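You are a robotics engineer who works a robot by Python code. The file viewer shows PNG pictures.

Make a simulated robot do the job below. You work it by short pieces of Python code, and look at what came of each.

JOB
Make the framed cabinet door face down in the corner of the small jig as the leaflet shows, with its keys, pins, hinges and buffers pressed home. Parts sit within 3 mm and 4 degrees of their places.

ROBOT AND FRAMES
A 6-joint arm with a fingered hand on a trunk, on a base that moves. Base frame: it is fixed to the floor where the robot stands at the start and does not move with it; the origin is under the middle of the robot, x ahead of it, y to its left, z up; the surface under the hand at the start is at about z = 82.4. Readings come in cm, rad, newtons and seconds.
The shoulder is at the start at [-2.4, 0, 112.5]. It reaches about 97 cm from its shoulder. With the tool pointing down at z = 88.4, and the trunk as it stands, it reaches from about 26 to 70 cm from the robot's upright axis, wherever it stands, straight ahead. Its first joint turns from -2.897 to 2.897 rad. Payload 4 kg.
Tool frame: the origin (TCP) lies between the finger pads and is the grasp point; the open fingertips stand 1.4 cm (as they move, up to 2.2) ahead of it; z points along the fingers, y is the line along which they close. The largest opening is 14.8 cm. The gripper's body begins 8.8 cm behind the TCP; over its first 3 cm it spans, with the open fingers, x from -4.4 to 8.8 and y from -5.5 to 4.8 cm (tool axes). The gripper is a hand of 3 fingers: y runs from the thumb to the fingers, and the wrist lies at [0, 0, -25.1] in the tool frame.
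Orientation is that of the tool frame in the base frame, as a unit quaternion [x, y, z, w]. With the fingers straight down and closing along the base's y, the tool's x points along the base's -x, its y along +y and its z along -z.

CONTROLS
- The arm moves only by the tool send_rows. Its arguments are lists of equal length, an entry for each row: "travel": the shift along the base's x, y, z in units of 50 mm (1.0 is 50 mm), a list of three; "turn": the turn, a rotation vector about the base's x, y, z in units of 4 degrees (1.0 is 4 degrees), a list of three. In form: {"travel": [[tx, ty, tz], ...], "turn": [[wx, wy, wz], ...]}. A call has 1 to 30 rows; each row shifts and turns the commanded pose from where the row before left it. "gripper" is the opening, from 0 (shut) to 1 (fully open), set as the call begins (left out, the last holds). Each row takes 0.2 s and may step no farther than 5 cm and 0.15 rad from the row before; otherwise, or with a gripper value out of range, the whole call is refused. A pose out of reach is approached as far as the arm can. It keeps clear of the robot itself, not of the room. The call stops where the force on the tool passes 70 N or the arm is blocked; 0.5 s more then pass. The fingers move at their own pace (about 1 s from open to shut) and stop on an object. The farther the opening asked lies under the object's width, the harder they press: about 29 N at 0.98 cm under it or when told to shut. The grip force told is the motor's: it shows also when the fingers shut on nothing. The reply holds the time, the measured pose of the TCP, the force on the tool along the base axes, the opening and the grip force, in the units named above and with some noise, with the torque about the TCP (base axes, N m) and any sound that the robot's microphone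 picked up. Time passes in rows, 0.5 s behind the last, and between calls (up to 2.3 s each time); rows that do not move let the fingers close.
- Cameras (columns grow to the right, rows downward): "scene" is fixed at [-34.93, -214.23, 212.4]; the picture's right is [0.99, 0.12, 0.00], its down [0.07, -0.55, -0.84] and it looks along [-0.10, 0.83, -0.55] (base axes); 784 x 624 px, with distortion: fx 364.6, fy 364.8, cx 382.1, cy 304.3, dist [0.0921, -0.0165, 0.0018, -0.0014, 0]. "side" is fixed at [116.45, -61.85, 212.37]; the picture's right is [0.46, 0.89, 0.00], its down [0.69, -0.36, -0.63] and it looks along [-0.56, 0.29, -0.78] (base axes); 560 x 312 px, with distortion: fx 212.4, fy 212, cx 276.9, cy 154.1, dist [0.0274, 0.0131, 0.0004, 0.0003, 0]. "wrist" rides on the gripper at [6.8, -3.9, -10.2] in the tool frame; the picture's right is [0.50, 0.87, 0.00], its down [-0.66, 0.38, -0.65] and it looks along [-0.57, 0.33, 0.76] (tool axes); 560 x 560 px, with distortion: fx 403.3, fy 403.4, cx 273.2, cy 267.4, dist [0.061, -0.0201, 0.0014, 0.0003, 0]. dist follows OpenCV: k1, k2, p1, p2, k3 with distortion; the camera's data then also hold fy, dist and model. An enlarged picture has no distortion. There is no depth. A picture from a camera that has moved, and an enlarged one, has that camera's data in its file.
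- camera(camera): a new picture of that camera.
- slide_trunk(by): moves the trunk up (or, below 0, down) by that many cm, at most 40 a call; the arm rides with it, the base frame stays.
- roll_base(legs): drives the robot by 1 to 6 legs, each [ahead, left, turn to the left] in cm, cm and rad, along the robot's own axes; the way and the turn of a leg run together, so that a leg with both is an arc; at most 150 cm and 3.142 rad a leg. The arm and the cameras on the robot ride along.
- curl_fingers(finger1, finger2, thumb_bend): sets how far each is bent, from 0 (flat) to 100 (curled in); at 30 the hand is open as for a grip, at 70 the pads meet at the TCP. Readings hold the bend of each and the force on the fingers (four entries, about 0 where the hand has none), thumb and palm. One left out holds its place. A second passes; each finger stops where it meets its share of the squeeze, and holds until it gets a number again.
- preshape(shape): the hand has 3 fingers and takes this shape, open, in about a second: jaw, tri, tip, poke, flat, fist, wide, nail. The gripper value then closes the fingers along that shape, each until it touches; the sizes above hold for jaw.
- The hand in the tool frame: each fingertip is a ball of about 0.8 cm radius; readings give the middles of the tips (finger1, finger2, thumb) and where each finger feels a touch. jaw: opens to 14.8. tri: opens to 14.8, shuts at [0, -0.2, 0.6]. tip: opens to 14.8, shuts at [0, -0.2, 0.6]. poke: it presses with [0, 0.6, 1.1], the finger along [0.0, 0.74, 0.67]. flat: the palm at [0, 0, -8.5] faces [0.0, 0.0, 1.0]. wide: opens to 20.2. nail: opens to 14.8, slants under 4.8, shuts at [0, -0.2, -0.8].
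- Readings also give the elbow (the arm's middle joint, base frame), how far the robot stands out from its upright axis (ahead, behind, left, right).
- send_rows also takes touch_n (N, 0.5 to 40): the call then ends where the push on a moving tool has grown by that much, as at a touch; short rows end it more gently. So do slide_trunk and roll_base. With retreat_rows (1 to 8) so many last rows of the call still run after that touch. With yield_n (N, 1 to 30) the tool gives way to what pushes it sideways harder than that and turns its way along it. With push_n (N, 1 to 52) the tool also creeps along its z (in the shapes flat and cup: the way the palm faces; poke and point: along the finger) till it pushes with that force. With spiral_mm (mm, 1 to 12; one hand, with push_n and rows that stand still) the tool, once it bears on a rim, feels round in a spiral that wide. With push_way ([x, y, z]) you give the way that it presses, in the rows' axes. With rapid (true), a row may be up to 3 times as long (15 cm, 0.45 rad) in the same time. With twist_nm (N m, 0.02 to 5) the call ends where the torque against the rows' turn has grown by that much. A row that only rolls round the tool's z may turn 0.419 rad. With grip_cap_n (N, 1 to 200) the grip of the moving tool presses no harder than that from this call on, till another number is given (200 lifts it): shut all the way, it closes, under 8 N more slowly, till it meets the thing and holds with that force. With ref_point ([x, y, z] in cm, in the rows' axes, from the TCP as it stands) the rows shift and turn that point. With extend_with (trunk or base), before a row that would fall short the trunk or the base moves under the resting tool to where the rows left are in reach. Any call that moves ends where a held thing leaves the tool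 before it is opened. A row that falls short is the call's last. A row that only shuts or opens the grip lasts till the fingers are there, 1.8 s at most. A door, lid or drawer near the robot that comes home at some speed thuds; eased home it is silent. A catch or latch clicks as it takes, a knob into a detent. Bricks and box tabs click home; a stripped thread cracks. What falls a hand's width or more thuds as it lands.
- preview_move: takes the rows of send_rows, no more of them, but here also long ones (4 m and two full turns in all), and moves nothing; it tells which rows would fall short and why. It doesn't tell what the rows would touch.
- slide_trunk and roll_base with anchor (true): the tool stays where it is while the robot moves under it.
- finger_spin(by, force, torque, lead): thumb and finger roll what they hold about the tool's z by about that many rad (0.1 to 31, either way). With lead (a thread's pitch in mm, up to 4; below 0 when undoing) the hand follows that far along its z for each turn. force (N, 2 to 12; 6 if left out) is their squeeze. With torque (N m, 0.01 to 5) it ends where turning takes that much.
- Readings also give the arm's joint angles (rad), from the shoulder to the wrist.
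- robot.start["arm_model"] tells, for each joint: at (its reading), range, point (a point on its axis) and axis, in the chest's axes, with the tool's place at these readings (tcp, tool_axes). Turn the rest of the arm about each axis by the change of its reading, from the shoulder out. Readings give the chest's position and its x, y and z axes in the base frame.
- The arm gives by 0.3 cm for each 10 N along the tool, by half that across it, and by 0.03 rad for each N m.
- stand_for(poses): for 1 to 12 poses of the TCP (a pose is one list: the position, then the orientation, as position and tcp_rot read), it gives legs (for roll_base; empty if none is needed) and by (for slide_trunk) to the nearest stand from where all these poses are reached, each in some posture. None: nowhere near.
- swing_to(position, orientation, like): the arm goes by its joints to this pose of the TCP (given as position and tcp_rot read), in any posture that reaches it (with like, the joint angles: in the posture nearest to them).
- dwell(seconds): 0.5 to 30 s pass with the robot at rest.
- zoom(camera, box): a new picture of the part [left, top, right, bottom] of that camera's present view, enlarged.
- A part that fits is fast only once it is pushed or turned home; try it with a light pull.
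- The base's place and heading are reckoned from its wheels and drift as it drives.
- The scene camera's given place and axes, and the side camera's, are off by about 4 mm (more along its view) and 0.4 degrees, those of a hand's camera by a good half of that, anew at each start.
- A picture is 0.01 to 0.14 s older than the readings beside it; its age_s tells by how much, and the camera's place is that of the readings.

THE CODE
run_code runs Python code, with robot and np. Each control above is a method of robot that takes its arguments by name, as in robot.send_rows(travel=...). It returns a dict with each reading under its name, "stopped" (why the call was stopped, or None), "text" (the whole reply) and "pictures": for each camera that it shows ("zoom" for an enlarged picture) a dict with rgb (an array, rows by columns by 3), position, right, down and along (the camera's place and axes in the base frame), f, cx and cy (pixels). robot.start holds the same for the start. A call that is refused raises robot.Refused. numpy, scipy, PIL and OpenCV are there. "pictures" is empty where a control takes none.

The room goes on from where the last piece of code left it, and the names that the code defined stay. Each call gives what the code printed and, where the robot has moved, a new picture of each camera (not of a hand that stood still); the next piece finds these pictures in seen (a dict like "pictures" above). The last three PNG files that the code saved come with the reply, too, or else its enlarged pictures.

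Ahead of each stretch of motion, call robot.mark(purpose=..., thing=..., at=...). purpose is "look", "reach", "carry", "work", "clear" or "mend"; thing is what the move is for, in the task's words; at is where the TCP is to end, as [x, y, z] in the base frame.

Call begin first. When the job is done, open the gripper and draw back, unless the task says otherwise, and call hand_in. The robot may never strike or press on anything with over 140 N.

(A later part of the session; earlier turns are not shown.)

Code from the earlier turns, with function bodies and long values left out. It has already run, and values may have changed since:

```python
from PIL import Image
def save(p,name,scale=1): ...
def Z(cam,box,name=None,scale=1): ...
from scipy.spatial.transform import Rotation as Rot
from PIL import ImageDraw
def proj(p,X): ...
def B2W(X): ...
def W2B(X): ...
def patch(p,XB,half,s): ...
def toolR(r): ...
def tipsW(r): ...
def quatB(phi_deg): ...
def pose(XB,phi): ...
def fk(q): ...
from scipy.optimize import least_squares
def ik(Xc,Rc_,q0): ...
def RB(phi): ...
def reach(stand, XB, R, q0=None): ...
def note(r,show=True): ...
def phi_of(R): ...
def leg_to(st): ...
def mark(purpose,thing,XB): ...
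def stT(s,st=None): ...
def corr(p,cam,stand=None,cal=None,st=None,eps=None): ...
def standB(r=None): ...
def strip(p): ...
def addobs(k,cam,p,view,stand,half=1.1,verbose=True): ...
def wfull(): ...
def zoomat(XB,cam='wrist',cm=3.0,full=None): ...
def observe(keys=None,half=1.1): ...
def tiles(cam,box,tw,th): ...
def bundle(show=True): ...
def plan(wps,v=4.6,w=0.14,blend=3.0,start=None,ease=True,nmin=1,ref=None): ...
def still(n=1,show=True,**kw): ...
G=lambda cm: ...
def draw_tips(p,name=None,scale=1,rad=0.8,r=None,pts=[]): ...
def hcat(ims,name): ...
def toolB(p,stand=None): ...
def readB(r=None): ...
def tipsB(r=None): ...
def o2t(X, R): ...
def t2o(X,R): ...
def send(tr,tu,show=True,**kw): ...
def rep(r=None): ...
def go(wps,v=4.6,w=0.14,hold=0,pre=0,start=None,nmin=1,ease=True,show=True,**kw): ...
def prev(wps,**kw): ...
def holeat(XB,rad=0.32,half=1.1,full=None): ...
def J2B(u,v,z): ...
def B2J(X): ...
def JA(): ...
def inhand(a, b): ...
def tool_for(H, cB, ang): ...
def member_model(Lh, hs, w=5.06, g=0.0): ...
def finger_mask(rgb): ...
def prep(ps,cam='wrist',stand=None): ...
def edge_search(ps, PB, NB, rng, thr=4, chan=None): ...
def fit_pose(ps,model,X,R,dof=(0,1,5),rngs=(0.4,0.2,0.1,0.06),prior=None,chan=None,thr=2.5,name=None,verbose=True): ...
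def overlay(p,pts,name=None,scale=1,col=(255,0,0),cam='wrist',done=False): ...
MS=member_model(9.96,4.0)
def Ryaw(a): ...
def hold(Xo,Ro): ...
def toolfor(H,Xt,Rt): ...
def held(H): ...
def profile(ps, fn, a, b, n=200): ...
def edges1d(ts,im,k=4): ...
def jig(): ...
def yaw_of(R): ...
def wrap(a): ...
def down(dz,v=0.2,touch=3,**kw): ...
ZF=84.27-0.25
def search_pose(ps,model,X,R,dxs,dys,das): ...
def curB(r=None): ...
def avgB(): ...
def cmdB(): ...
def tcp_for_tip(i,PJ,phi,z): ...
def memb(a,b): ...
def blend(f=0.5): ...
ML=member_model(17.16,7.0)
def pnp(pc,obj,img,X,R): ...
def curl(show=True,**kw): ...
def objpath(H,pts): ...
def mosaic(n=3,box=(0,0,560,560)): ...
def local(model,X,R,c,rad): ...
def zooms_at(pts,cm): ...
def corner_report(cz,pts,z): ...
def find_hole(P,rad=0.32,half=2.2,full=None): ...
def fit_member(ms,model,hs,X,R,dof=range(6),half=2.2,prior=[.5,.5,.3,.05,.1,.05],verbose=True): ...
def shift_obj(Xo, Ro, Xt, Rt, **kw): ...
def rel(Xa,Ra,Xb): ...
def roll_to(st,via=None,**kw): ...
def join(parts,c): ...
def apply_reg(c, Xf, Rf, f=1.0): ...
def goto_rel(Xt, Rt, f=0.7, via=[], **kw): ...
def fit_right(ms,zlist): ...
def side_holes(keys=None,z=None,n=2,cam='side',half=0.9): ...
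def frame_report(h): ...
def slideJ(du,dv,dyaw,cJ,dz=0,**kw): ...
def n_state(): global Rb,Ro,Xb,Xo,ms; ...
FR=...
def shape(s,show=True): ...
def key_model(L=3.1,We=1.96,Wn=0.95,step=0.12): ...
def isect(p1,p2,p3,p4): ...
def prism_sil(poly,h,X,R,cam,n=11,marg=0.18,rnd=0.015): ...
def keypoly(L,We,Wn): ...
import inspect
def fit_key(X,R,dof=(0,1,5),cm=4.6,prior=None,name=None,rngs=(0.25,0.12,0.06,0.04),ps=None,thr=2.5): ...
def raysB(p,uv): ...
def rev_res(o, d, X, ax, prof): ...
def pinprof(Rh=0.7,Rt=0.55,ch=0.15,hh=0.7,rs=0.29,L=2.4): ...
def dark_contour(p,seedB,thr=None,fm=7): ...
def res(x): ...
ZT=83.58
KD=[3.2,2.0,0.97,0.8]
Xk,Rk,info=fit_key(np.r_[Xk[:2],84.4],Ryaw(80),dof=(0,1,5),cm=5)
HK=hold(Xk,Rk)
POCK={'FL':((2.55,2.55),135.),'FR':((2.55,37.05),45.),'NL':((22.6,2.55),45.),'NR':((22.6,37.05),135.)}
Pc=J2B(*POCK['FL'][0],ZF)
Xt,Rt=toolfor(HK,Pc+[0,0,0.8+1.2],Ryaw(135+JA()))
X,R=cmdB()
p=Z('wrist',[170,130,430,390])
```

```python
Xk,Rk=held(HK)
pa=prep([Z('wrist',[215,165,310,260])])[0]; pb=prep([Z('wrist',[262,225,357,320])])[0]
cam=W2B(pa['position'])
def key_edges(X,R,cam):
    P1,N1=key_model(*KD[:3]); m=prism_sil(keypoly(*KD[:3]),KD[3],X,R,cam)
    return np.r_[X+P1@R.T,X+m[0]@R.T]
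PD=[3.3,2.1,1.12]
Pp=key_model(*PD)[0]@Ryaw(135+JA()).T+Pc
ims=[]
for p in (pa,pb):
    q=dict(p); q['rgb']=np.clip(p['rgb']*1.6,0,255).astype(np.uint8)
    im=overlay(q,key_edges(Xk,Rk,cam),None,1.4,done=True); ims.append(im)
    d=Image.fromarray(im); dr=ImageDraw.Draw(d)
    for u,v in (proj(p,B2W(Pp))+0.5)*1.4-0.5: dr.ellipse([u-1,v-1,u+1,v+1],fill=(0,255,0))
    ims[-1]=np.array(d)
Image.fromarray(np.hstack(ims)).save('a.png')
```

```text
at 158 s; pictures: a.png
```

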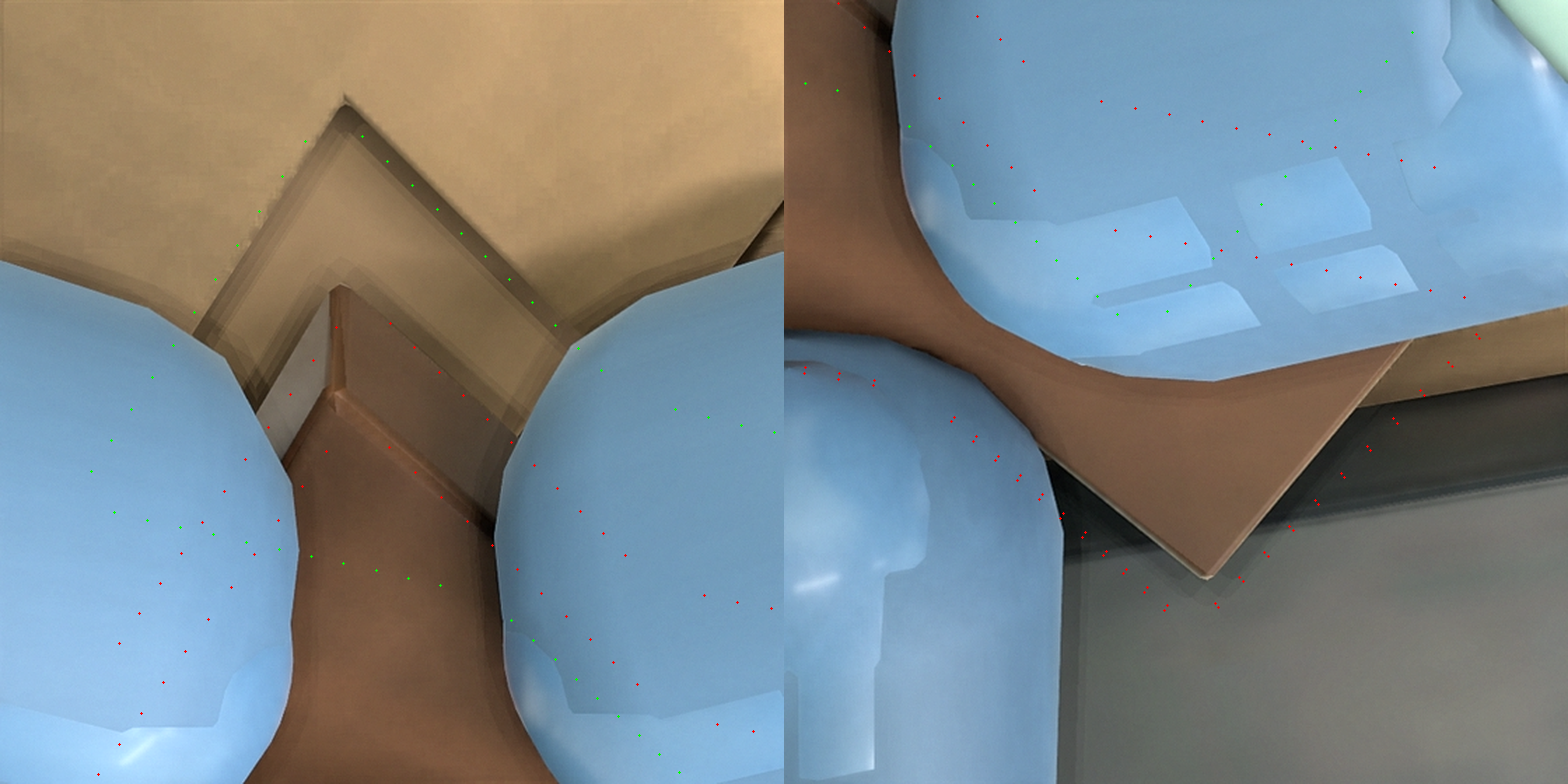

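```python
def key_full(X,R,cam,n=21):
    P,N=prism_sil(keypoly(*KD[:3]),KD[3],X,R,cam,n=n,marg=0.08)
    f=P[:,2]<-0.4; Pt=P[f].copy(); Pt[:,2]=-0.015
    return np.r_[P,Pt],np.r_[N,N[f]]
def key_views(X): 
    return prep([Z('wrist',[215,165,310,260]),Z('wrist',[262,225,357,320]),Z('wrist',[215,215,310,310])])
def show_edges(ps,PB,name='a.png',P2=None,gain=1.6,sc=1.0):
    ims=[]
    for p in ps:
        im=Image.fromarray(np.clip(p['rgb']*gain,0,255).astype(np.uint8)).resize((int(560*sc),)*2,Image.LANCZOS); dr=ImageDraw.Draw(im)
        for P,c in ((PB,(255,0,0)),(P2,(0,255,0))):
            if P is None: continue
            for u,v in (proj(p,B2W(P))+0.5)*sc-0.5: dr.ellipse([u-1,v-1,u+1,v+1],fill=c)
        ims.append(np.array(im))
    Image.fromarray(np.hstack(ims)).save(name)
# corner start
obs=[(pa,(337/1.4,393/1.4),(-1.58,0.98,-0.01)),(pa,(340/1.4,285/1.4),(-1.59,0.99,-0.79)),(pb,(423/1.4,579/1.4),(1.59,-0.99,-0.01))]
def fit_pts(obs,X,R,prior=(0.3,0.3,0.15,0.2,0.2,0.1)):
    def ap(x): return X+x[:3],Rot.from_rotvec(x[3:]).as_matrix()@R
    def res(x):
        Xn,Rn=ap(x); return np.r_[np.concatenate([(proj(p,B2W(Xn+Rn@np.array(P)))-uv)/2 for p,uv,P in obs]),x/np.array(prior)]
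    s=least_squares(res,np.zeros(6)); return ap(s.x)
X1,R1=fit_pts(obs,Xk,Rk); print(X1,yaw_of(R1),R1[:,2])
ps=[pa,pb]+prep([Z('wrist',[215,215,310,310])])
m=key_full(X1,R1,cam)
X2,R2,info=fit_pose(ps,m,X1,R1,dof=range(6),rngs=(0.1,0.06,0.04,0.03),prior=[0.3,0.3,0.2,0.2,0.2,0.1]); print(info['sd'].round(3))
H2=hold(X2,R2); print(H2[0].round(2))
show_edges(ps,X2+m[0]@R2.T)
```

```text
[ 44.6306291  -16.55270541  85.35569535] 138.1730776580253 [-0.04655012 -0.02527859  0.99859605]
fit n 52 inl 52 med 0.003 X [ 44.627 -16.652  85.463] yaw 138.33 normal [-0.0165 -0.0409  0.999 ]
[0.006 0.017 0.025 0.009 0.006 0.005]
[-0.12  0.86 -0.28]
at 158 s; pictures: a.png
```

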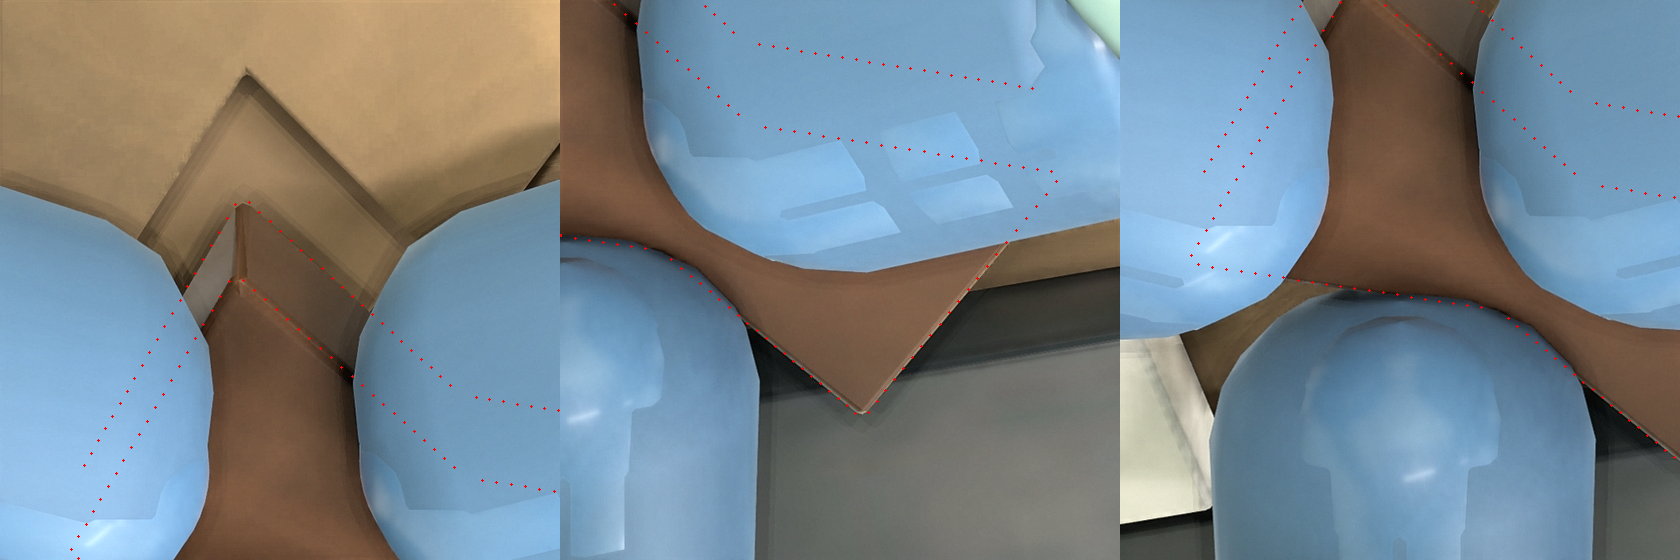

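```python
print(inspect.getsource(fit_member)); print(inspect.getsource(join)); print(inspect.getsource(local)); print(FR)
print(type(MS),len(MS),[np.shape(m) for m in MS],[np.shape(m) for m in ML])
print(np.round(ML[0][::12],2)); 
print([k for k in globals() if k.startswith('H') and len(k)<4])
```

```text
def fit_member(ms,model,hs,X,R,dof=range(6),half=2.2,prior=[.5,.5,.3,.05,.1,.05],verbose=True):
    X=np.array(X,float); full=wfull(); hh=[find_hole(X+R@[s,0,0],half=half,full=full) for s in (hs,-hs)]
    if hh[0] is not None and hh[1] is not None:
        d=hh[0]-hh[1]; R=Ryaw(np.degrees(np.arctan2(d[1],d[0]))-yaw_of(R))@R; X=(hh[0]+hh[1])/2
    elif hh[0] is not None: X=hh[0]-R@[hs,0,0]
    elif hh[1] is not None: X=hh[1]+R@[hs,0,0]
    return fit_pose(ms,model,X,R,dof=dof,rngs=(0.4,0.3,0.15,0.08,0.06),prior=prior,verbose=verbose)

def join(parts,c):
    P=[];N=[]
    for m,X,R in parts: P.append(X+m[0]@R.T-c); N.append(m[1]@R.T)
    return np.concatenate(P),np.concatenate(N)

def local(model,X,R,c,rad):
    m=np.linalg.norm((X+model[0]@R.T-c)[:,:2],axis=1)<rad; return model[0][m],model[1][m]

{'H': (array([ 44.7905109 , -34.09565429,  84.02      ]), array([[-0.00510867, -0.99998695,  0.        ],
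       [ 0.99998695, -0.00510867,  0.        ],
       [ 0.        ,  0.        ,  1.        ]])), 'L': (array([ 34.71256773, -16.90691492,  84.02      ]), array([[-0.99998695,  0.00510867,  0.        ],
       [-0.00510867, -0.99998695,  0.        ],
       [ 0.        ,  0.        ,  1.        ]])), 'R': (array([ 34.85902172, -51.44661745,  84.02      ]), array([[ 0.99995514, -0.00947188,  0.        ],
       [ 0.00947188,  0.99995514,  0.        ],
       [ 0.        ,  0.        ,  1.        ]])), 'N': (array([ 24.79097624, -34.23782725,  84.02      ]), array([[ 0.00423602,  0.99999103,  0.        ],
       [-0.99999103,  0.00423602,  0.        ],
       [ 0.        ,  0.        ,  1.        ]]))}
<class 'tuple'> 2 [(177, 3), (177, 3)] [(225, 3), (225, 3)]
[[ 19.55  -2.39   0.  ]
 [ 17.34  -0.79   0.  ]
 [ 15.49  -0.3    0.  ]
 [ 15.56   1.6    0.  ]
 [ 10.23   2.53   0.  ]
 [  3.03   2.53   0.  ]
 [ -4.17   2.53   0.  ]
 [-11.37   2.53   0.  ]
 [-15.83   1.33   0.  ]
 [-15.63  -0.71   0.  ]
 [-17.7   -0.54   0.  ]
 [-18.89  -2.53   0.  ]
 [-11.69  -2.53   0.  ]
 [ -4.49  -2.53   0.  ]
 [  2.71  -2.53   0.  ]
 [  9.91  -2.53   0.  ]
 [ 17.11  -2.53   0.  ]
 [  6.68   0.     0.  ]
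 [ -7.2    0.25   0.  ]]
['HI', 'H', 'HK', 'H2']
at 158 s; pictures: none, as the robot has not moved
```

```python
def frame_local(c,rad,members):
    return join([(local(MS if k in 'LR' else ML,*FR[k],c,rad),*FR[k]) for k in members],c)
print(np.abs(MS[0]).max(0),np.abs(ML[0]).max(0))
def fit_corner(c,members,rad=12,name=None,dof=(0,1,2,5),ms=None,inner=True):
    ms=ms or mosaic(3); P,N=frame_local(c,rad,members)
    if inner:   # outer edges lie at the fences and are unreliable
        J=np.array([B2J(c+p) for p in P]); k=(J[:,0]>0.3)&(J[:,1]>0.3); P,N=P[k],N[k]
    X,R,info=fit_pose(ms,(P,N),c,np.eye(3),dof=dof,rngs=(0.25,0.15,0.08,0.05),prior=[.4,.4,.2,.01,.01,.01])
    if name:
        overlay(prep([Z('wrist',[180,20,540,380])])[0],X+P@R.T,name,2,done=True)
    return X,R,info
Xf,Rf,info=fit_corner(Pc,'HL',name='a.png'); print(Pc,info['sd'].round(3))
# pocket corner alone
PD=[3.3,2.1,1.12]; mp=key_model(*PD); k=(mp[0][:,0]<-0.7)&(mp[0][:,1]>0.1)
Xp,Rp,info=fit_pose([pa],(mp[0][k],mp[1][k]),Xf,Rf@Ryaw(135+JA()),dof=(0,1),rngs=(0.1,0.05,0.03))
```

```text
[12.34857864  2.53        0.        ] [19.54857864  2.53        0.        ]
fit n 23 inl 23 med 0.004 X [ 44.636 -16.913  84.096] yaw 0.09 normal [0. 0. 1.]
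[ 44.70243737 -16.85587927  84.02      ] [0.004 0.008 0.014 0.001]
fit n 11 inl 11 med 0.001 X [ 44.631 -16.903  84.096] yaw 135.39 normal [0. 0. 1.]
at 158 s; pictures: a.png
```

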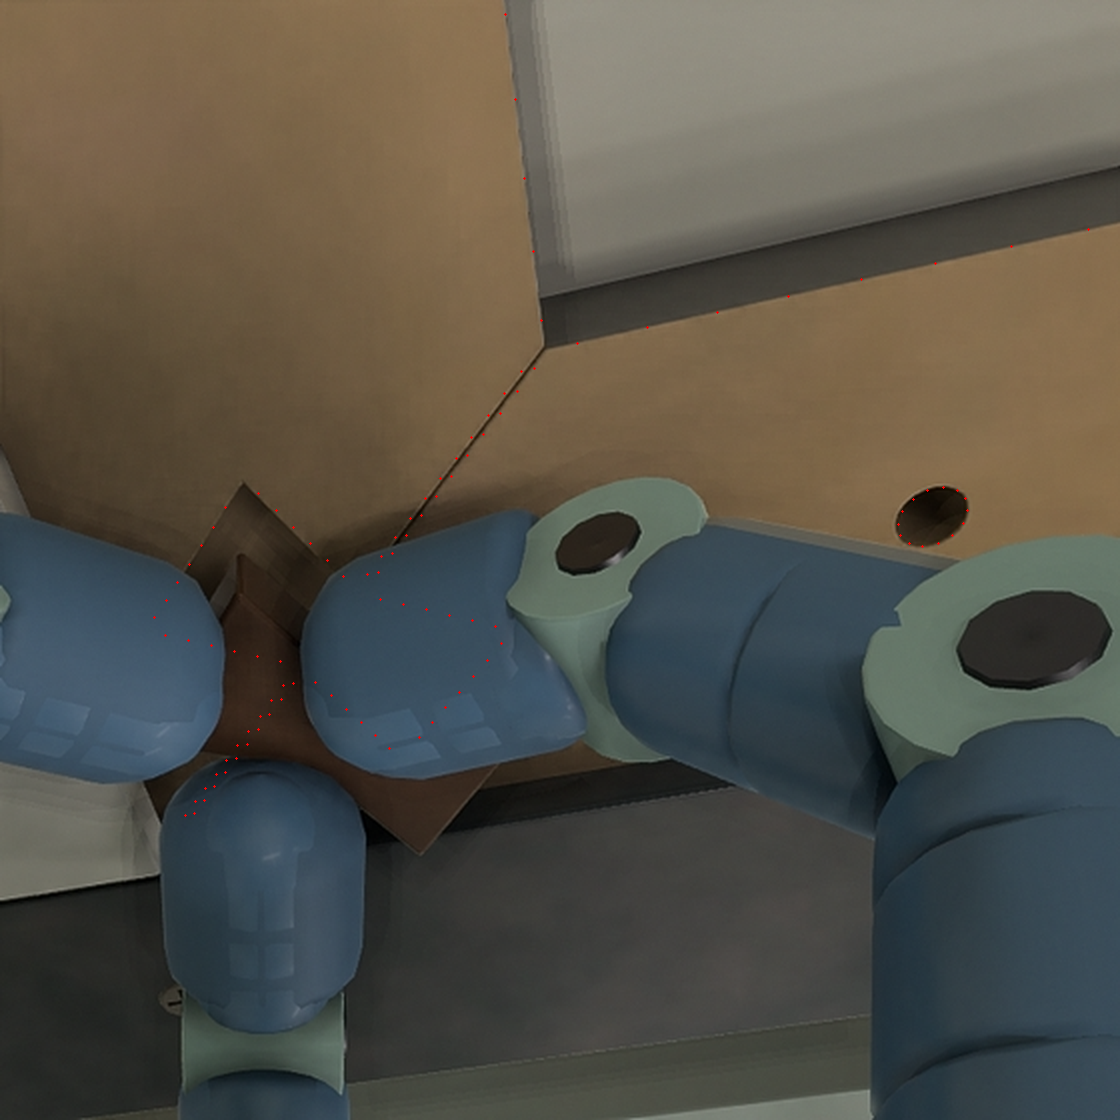

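```python
Pk=np.array([44.633,-16.908,84.09]); Rpk=Ryaw(135.39)
r=shift_obj(X2,R2,Pk+[0,0,0.8+0.2],Rpk,v=0.3,w=0.04,hold=1)
def meas_key(H,c,members,Ryw,show=True):
    Xk,Rk=held(H); ps=key_views(Xk); cam=W2B(ps[0]['position']); m=key_full(Xk,Rk,cam)
    X2,R2,info=fit_pose(ps,m,Xk,Rk,dof=range(6),rngs=(0.15,0.1,0.06,0.04,0.03),prior=[0.3,0.3,0.2,0.2,0.2,0.1])
    Xf,Rf,_=fit_corner(c,members); Rp=Rf@Ryw
    b=X2-0.8*R2[:,2]; print('key foot rel. pocket',(Rp.T@(b-Xf)).round(3),'rot',np.degrees(Rot.from_matrix(Rp.T@R2).as_rotvec()).round(1),'in hand',hold(X2,R2)[0].round(2))
    if show: show_edges(ps,X2+m[0]@R2.T,P2=Xf+key_model(*PD)[0]@Rp.T)
    return X2,R2,Xf,Rp
X2,R2,Xf,Rp=meas_key(H2,Pc,'HL',Ryaw(135+JA())); H2=hold(X2,R2)
```

```text
t 159.2 stop None | B [ 45.19 -17.66  85.03] phi 133.95 zax [-0.013 -0.043 -0.999]  err [-0.05  0.08  0.  ] [-2.7 -5.9 -3.2] F [-0.3  0.3 -0.9] T [ 0.03 -0.02 -0.04] w 1.19 gf 6.0
   tips [[1.07, 0.65, -0.72], [-1.18, 0.65, -0.78], [0.07, -1.41, -0.9]] ff [6.9, 5.6, 0.0, 0.1, 2.2, 0.0] bend [72.0, 72.0, 60.0] q [-0.239, 0.726, 0.0, 1.593, -0.105, 0.719, -2.018]
   >> touch: [[0.46, 0.73, -0.08], [-0.51, 0.72, -0.1], [-0.24, -0.85, -0.13]]
fit n 48 inl 48 med 0.003 X [ 44.682 -16.973  85.312] yaw 135.19 normal [0.048  0.0158 0.9987]
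fit n 22 inl 22 med 0.005 X [ 44.651 -16.74   84.016] yaw 0.21 normal [0. 0. 1.]
key foot rel. pocket [-0.167  0.18   0.497] rot [ 2.6 -1.3 -0.3] in hand [-0.1   0.84 -0.3 ]
at 159 s; pictures: scene, wrist, side, a.png
```

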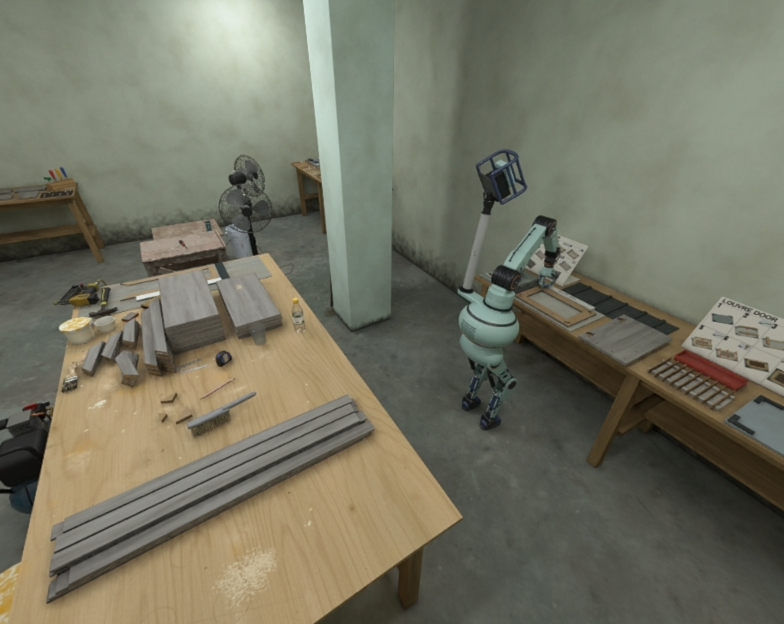

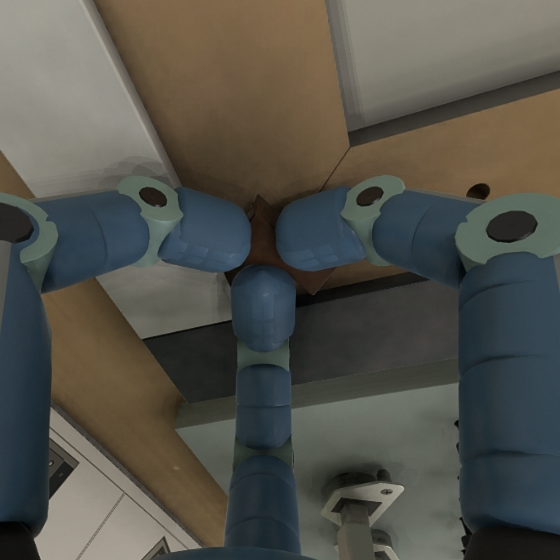

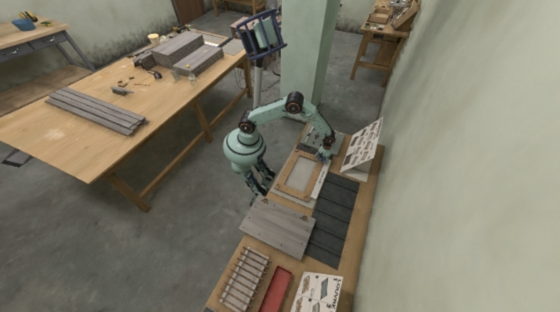

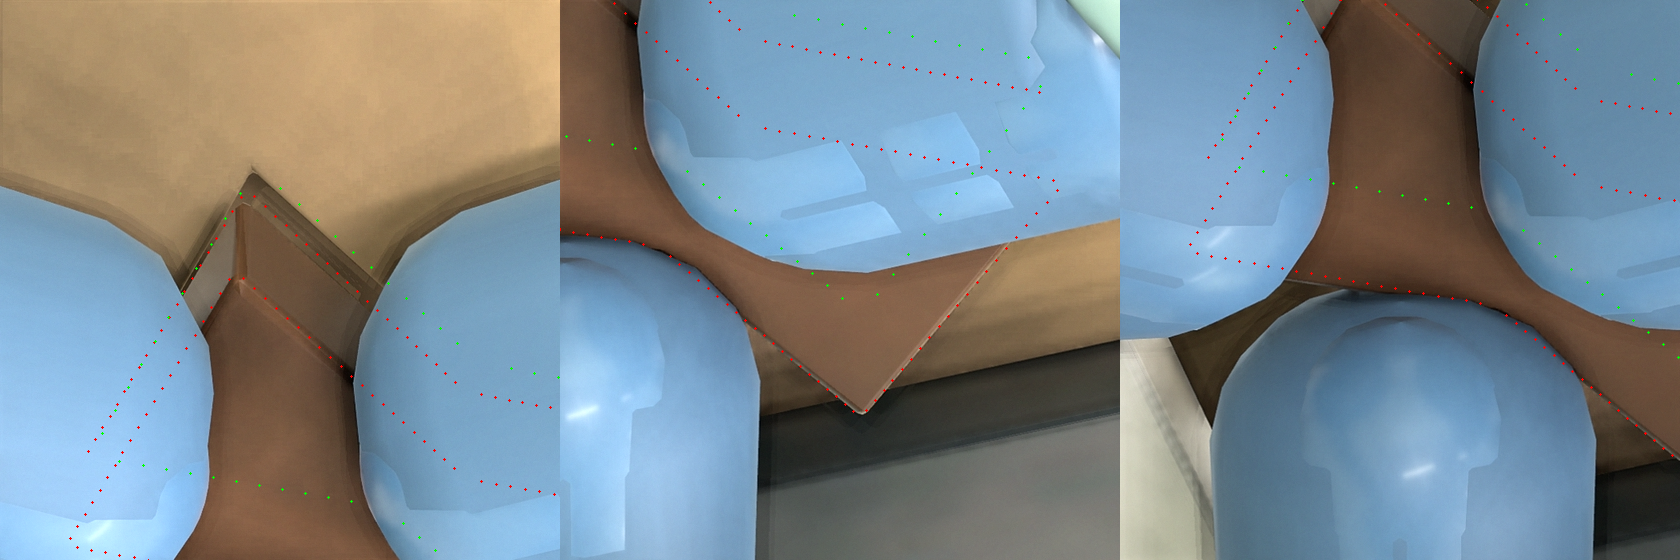

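```python
pz=prep([Z('wrist',[225,180,295,250])])[0]
k=(mp[0][:,0]<-0.5)&(mp[0][:,1]>0.1)
def pocket_corner(ps,Xf,Rp):
    P,N=key_model(*PD); 
    poly=np.array(keypoly(*PD)); c=poly[3]; pts=[];ns=[]
    for b,sg in ((poly[2],-1),(poly[4],1)):
        t=(b-c)/np.linalg.norm(b-c); n=sg*np.array([t[1],-t[0]])
        for f in np.linspace(0.06,0.85,16): pts.append(np.r_[c+f*t,0]); ns.append(np.r_[n,0])
    return np.array(pts),np.array(ns)
mc=pocket_corner(None,Xf,Rp)
show_edges([pz],X2+key_full(X2,R2,W2B(pz['position']))[0]@R2.T,P2=Xf+mc[0]@Rp.T,gain=2.2,sc=2)
```

```text
at 159 s; pictures: a.png
```

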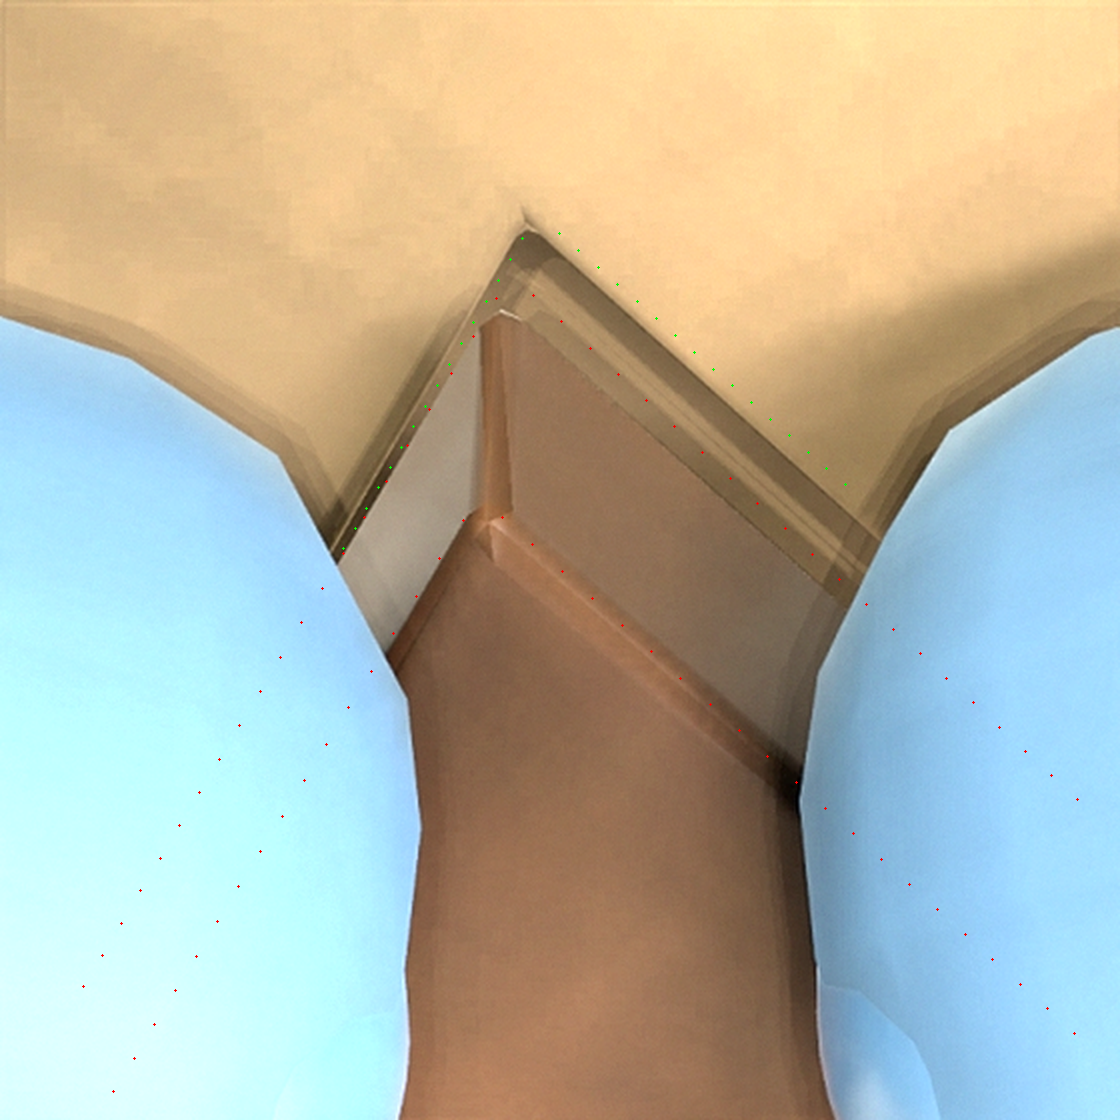

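```python
X,R=cmdB(); d=Rp@np.array([0.11,-0.07,-0.33])
r=go([(X+d,R)],v=0.12,ease=False,touch_n=1.5)
pz=prep([Z('wrist',[225,180,295,250])])[0]; save(np.clip(pz['rgb']*2.2,0,255).astype(np.uint8),'a.png',2)
```

```text
t 160.1 stop None | B [ 45.17 -17.68  84.55] phi 134.00 zax [-0.015 -0.043 -0.999]  err [-0.04 -0.07 -0.15] [-3.1 -3.8 -2.3] F [-0.9 -0.5  0.4] T [ 0.   -0.01 -0.01] w 1.16 gf 6.0
   tips [[1.07, 0.65, -0.72], [-1.18, 0.65, -0.78], [0.07, -1.41, -0.9]] ff [6.6, 5.5, 0.0, 0.0, 1.4, 0.0] bend [72.0, 72.0, 60.0] q [-0.241, 0.735, 0.0, 1.59, -0.106, 0.716, -2.014]
   >> touch: [[0.46, 0.69, -0.14], [-0.44, 0.73, -0.08], [-0.52, -0.85, -0.09]]
at 160 s; pictures: scene, wrist, side, a.png
```

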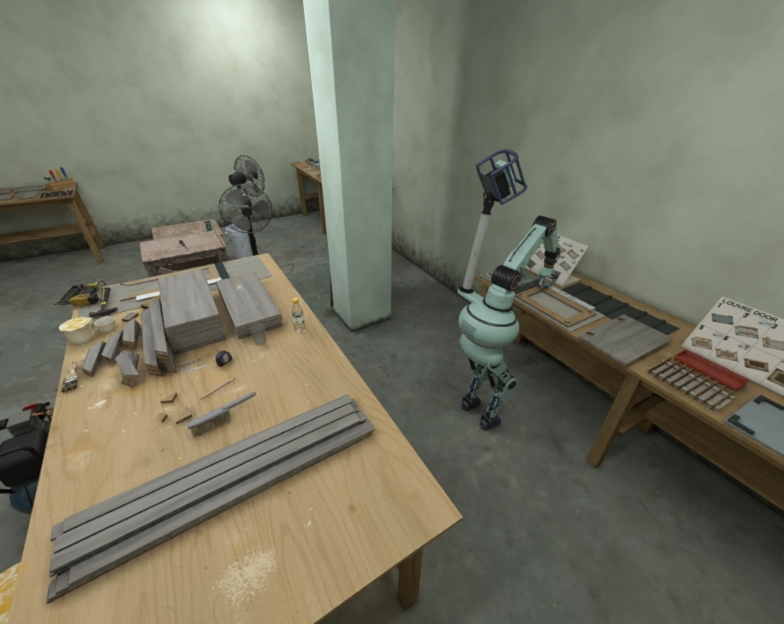

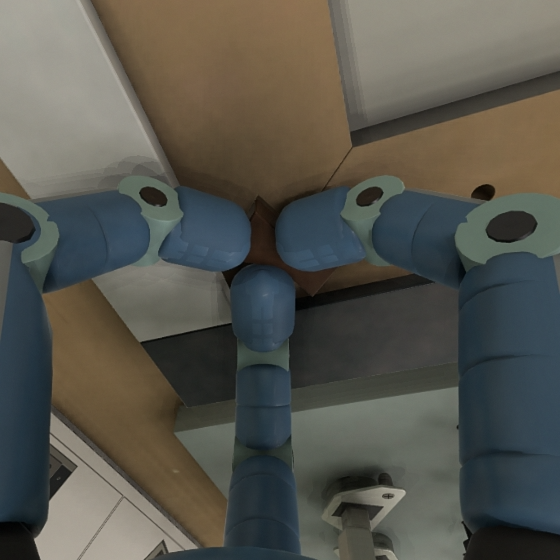

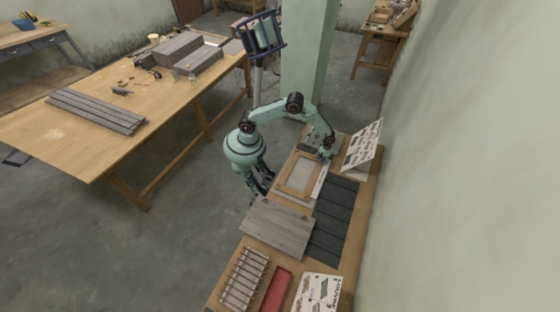

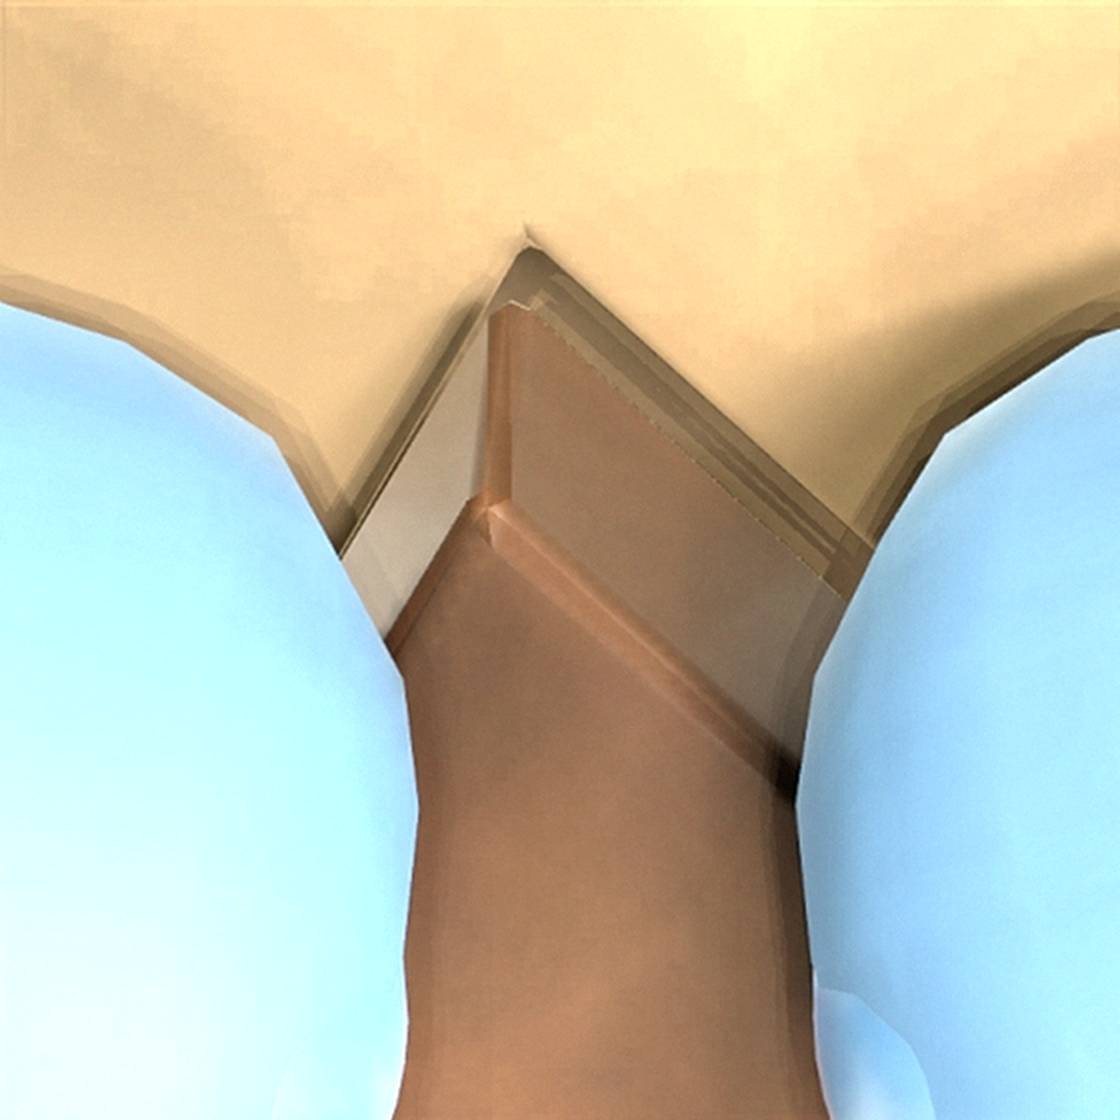

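```python
X,R=cmdB()
r=go([(X+Rp@np.array([0.06,0.01,-0.12]),R),(X+Rp@np.array([0.06,0.01,-0.5]),R)],v=0.1,ease=False,touch_n=2.5)
pz=prep([Z('wrist',[225,180,295,250]),Z('wrist',[200,160,370,330])]); Image.fromarray(np.clip(np.hstack([p['rgb'] for p in pz])*1.9,0,255).astype(np.uint8)).save('a.png')
```

```text
t 161.6 stop stopped in row 5: the force on the tool changed by as much as was asked; the commanded pose now lies on the row's line, as far along as the tool got | B [ 45.04 -17.54  84.42] phi 134.01 zax [-0.014 -0.043 -0.999]  F [-0.3 -0.3  0.4] T [-0.02  0.02  0.  ] w 1.17 gf 6.0
   tips [[1.05, 0.65, -0.86], [-1.18, 0.65, -0.78], [0.0, -1.36, -0.85]] ff [7.9, 6.1, 0.0, 0.1, 2.4, 0.1] bend [73.0, 72.0, 60.0] q [-0.243, 0.737, 0.0, 1.592, -0.106, 0.71, -2.012]
   >> touch: [[0.52, 0.71, -0.09], [-0.51, 0.69, -0.09], [-0.11, -0.87, -0.14]]
   >> stopped in row 5: the force on the tool changed by as much as was asked; the commanded pose now lies on the row's line, as far along as the tool got
at 162 s; pictures: scene, wrist, side, a.png
```

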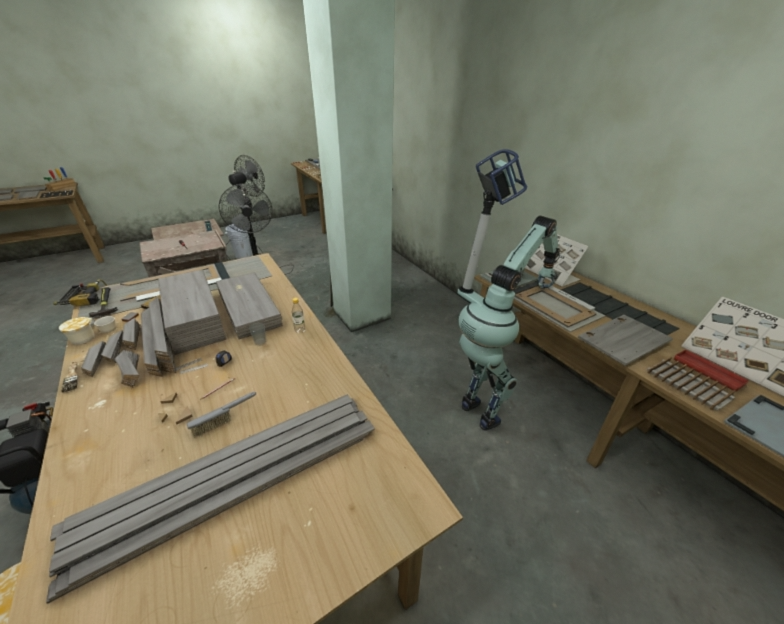

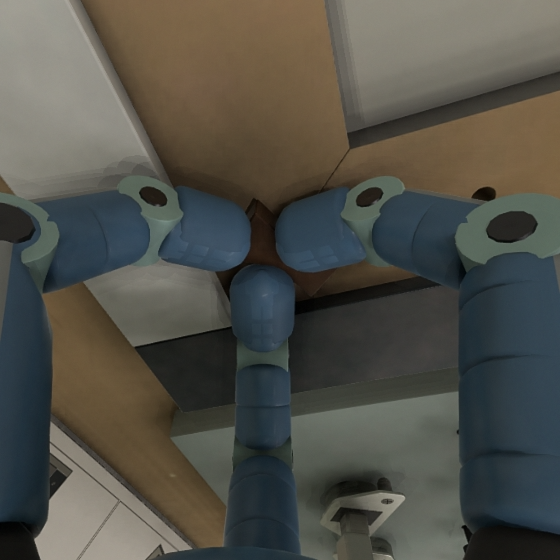

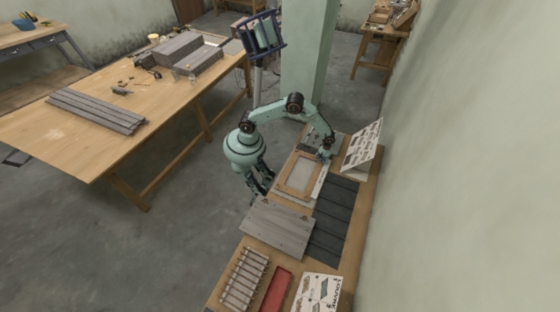

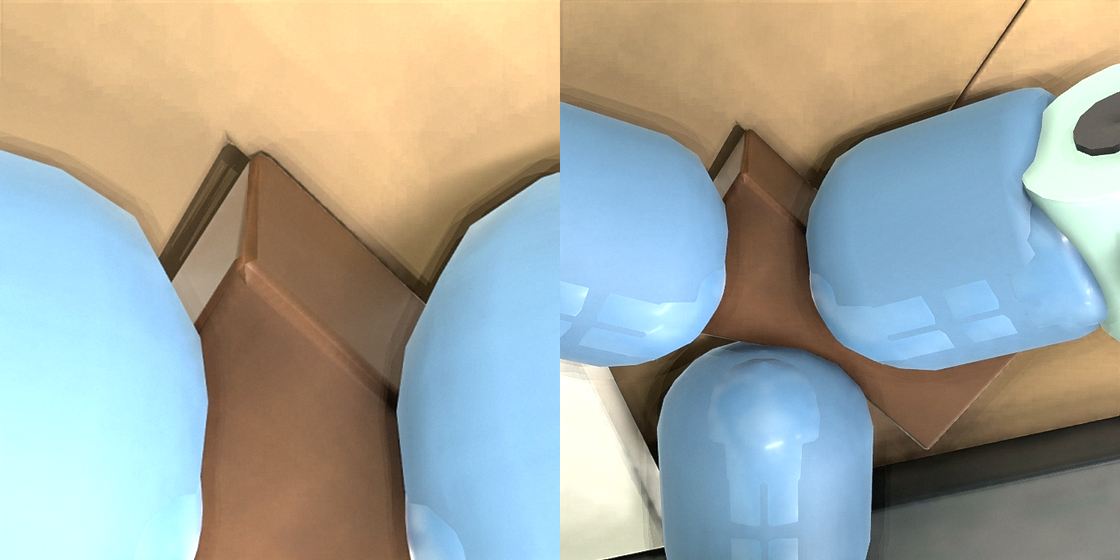

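```python
X,R=cmdB()
r=go([(X+Rp@np.array([-0.05,-0.13,0]),R)],v=0.04,ease=False,push_n=2,hold=3)
pz=prep([Z('wrist',[225,180,295,250]),Z('wrist',[200,160,370,330])]); Image.fromarray(np.clip(np.hstack([p['rgb'] for p in pz])*1.9,0,255).astype(np.uint8)).save('a.png')
```

```text
t 163.1 stop None | B [ 45.18 -17.55  84.35] phi 133.98 zax [-0.013 -0.042 -0.999]  F [-0.8 -3.3  0.9] T [0.01 0.02 0.02] w 1.16 gf 5.8
   tips [[1.22, 0.57, -0.83], [-1.05, 0.53, -0.97], [0.0, -1.36, -0.85]] ff [8.6, 5.1, 0.0, 0.0, 2.0, 0.0] bend [72.0, 73.0, 60.0] q [-0.244, 0.742, 0.0, 1.587, -0.106, 0.712, -2.012]
   >> mean force: [1.34, -1.99, 1.04]
   >> touch: [[0.44, 0.68, -0.05], [-0.52, 0.61, -0.14], [0.18, -0.93, -0.11]]
at 163 s; pictures: scene, wrist, side, a.png
```

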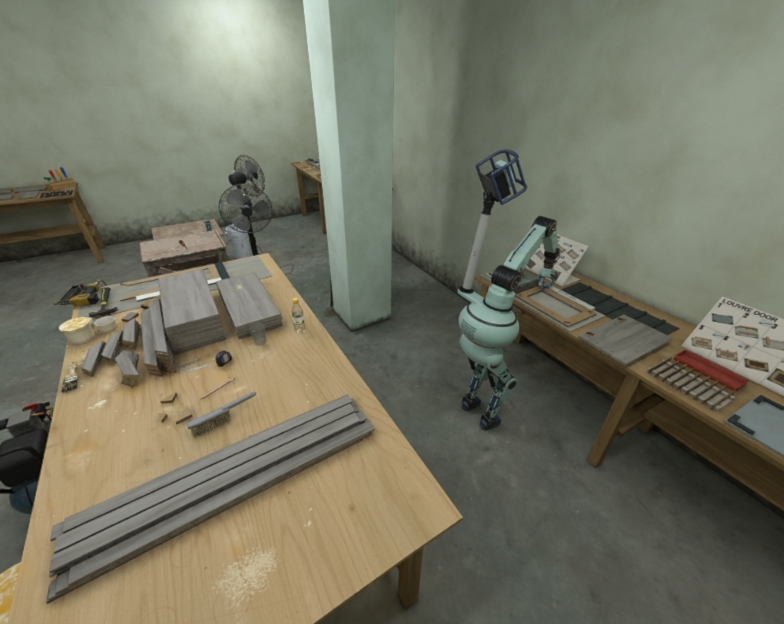

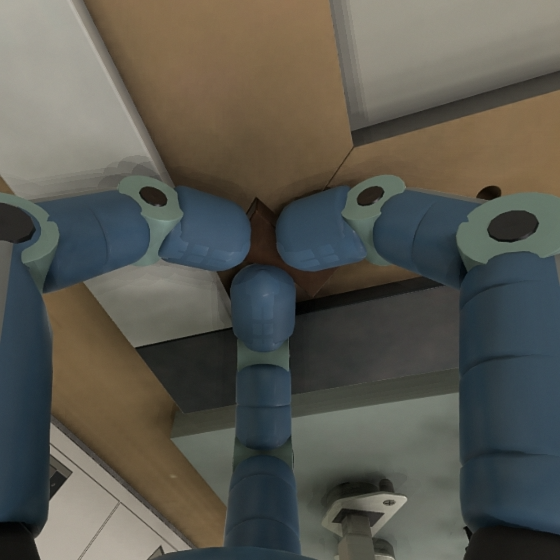

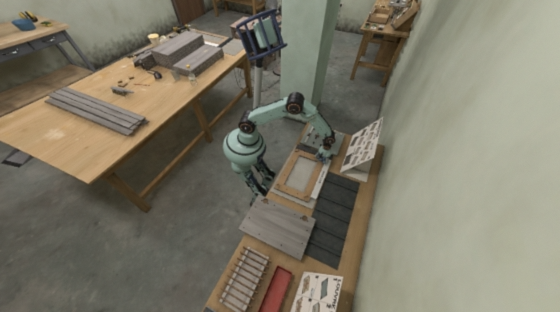

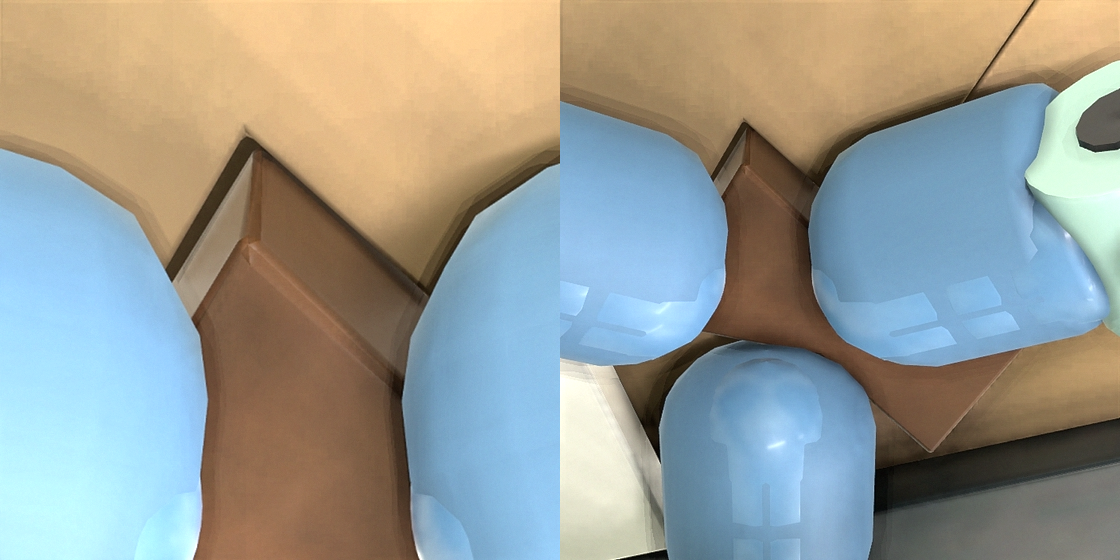

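```python
X,R=cmdB()
r=go([(X+Rp@np.array([-0.04,0.04,0]),R)],v=0.04,ease=False,push_n=4,hold=5)
pz=prep([Z('wrist',[225,180,295,250]),Z('wrist',[200,160,370,330])]); Image.fromarray(np.clip(np.hstack([p['rgb'] for p in pz])*1.9,0,255).astype(np.uint8)).save('a.png')
```

```text
t 164.7 stop None | B [ 45.16 -17.52  84.16] phi 134.01 zax [-0.011 -0.039 -0.999]  F [-0.  -0.7  2.8] T [ 0.11 -0.03 -0.01] w 1.18 gf 6.4
   tips [[1.17, 0.64, -0.81], [-1.05, 0.53, -0.97], [-0.01, -1.36, -0.86]] ff [7.6, 8.9, 0.0, 0.1, 2.2, 0.0] bend [72.0, 73.0, 60.0] q [-0.241, 0.744, 0.0, 1.588, -0.103, 0.705, -2.016]
   >> mean force: [0.6, 0.27, 2.68]
   >> touch: [[0.48, 0.77, -0.01], [-0.48, 0.84, -0.14], [0.4, -0.76, -0.24]]
at 165 s; pictures: scene, wrist, side, a.png
```

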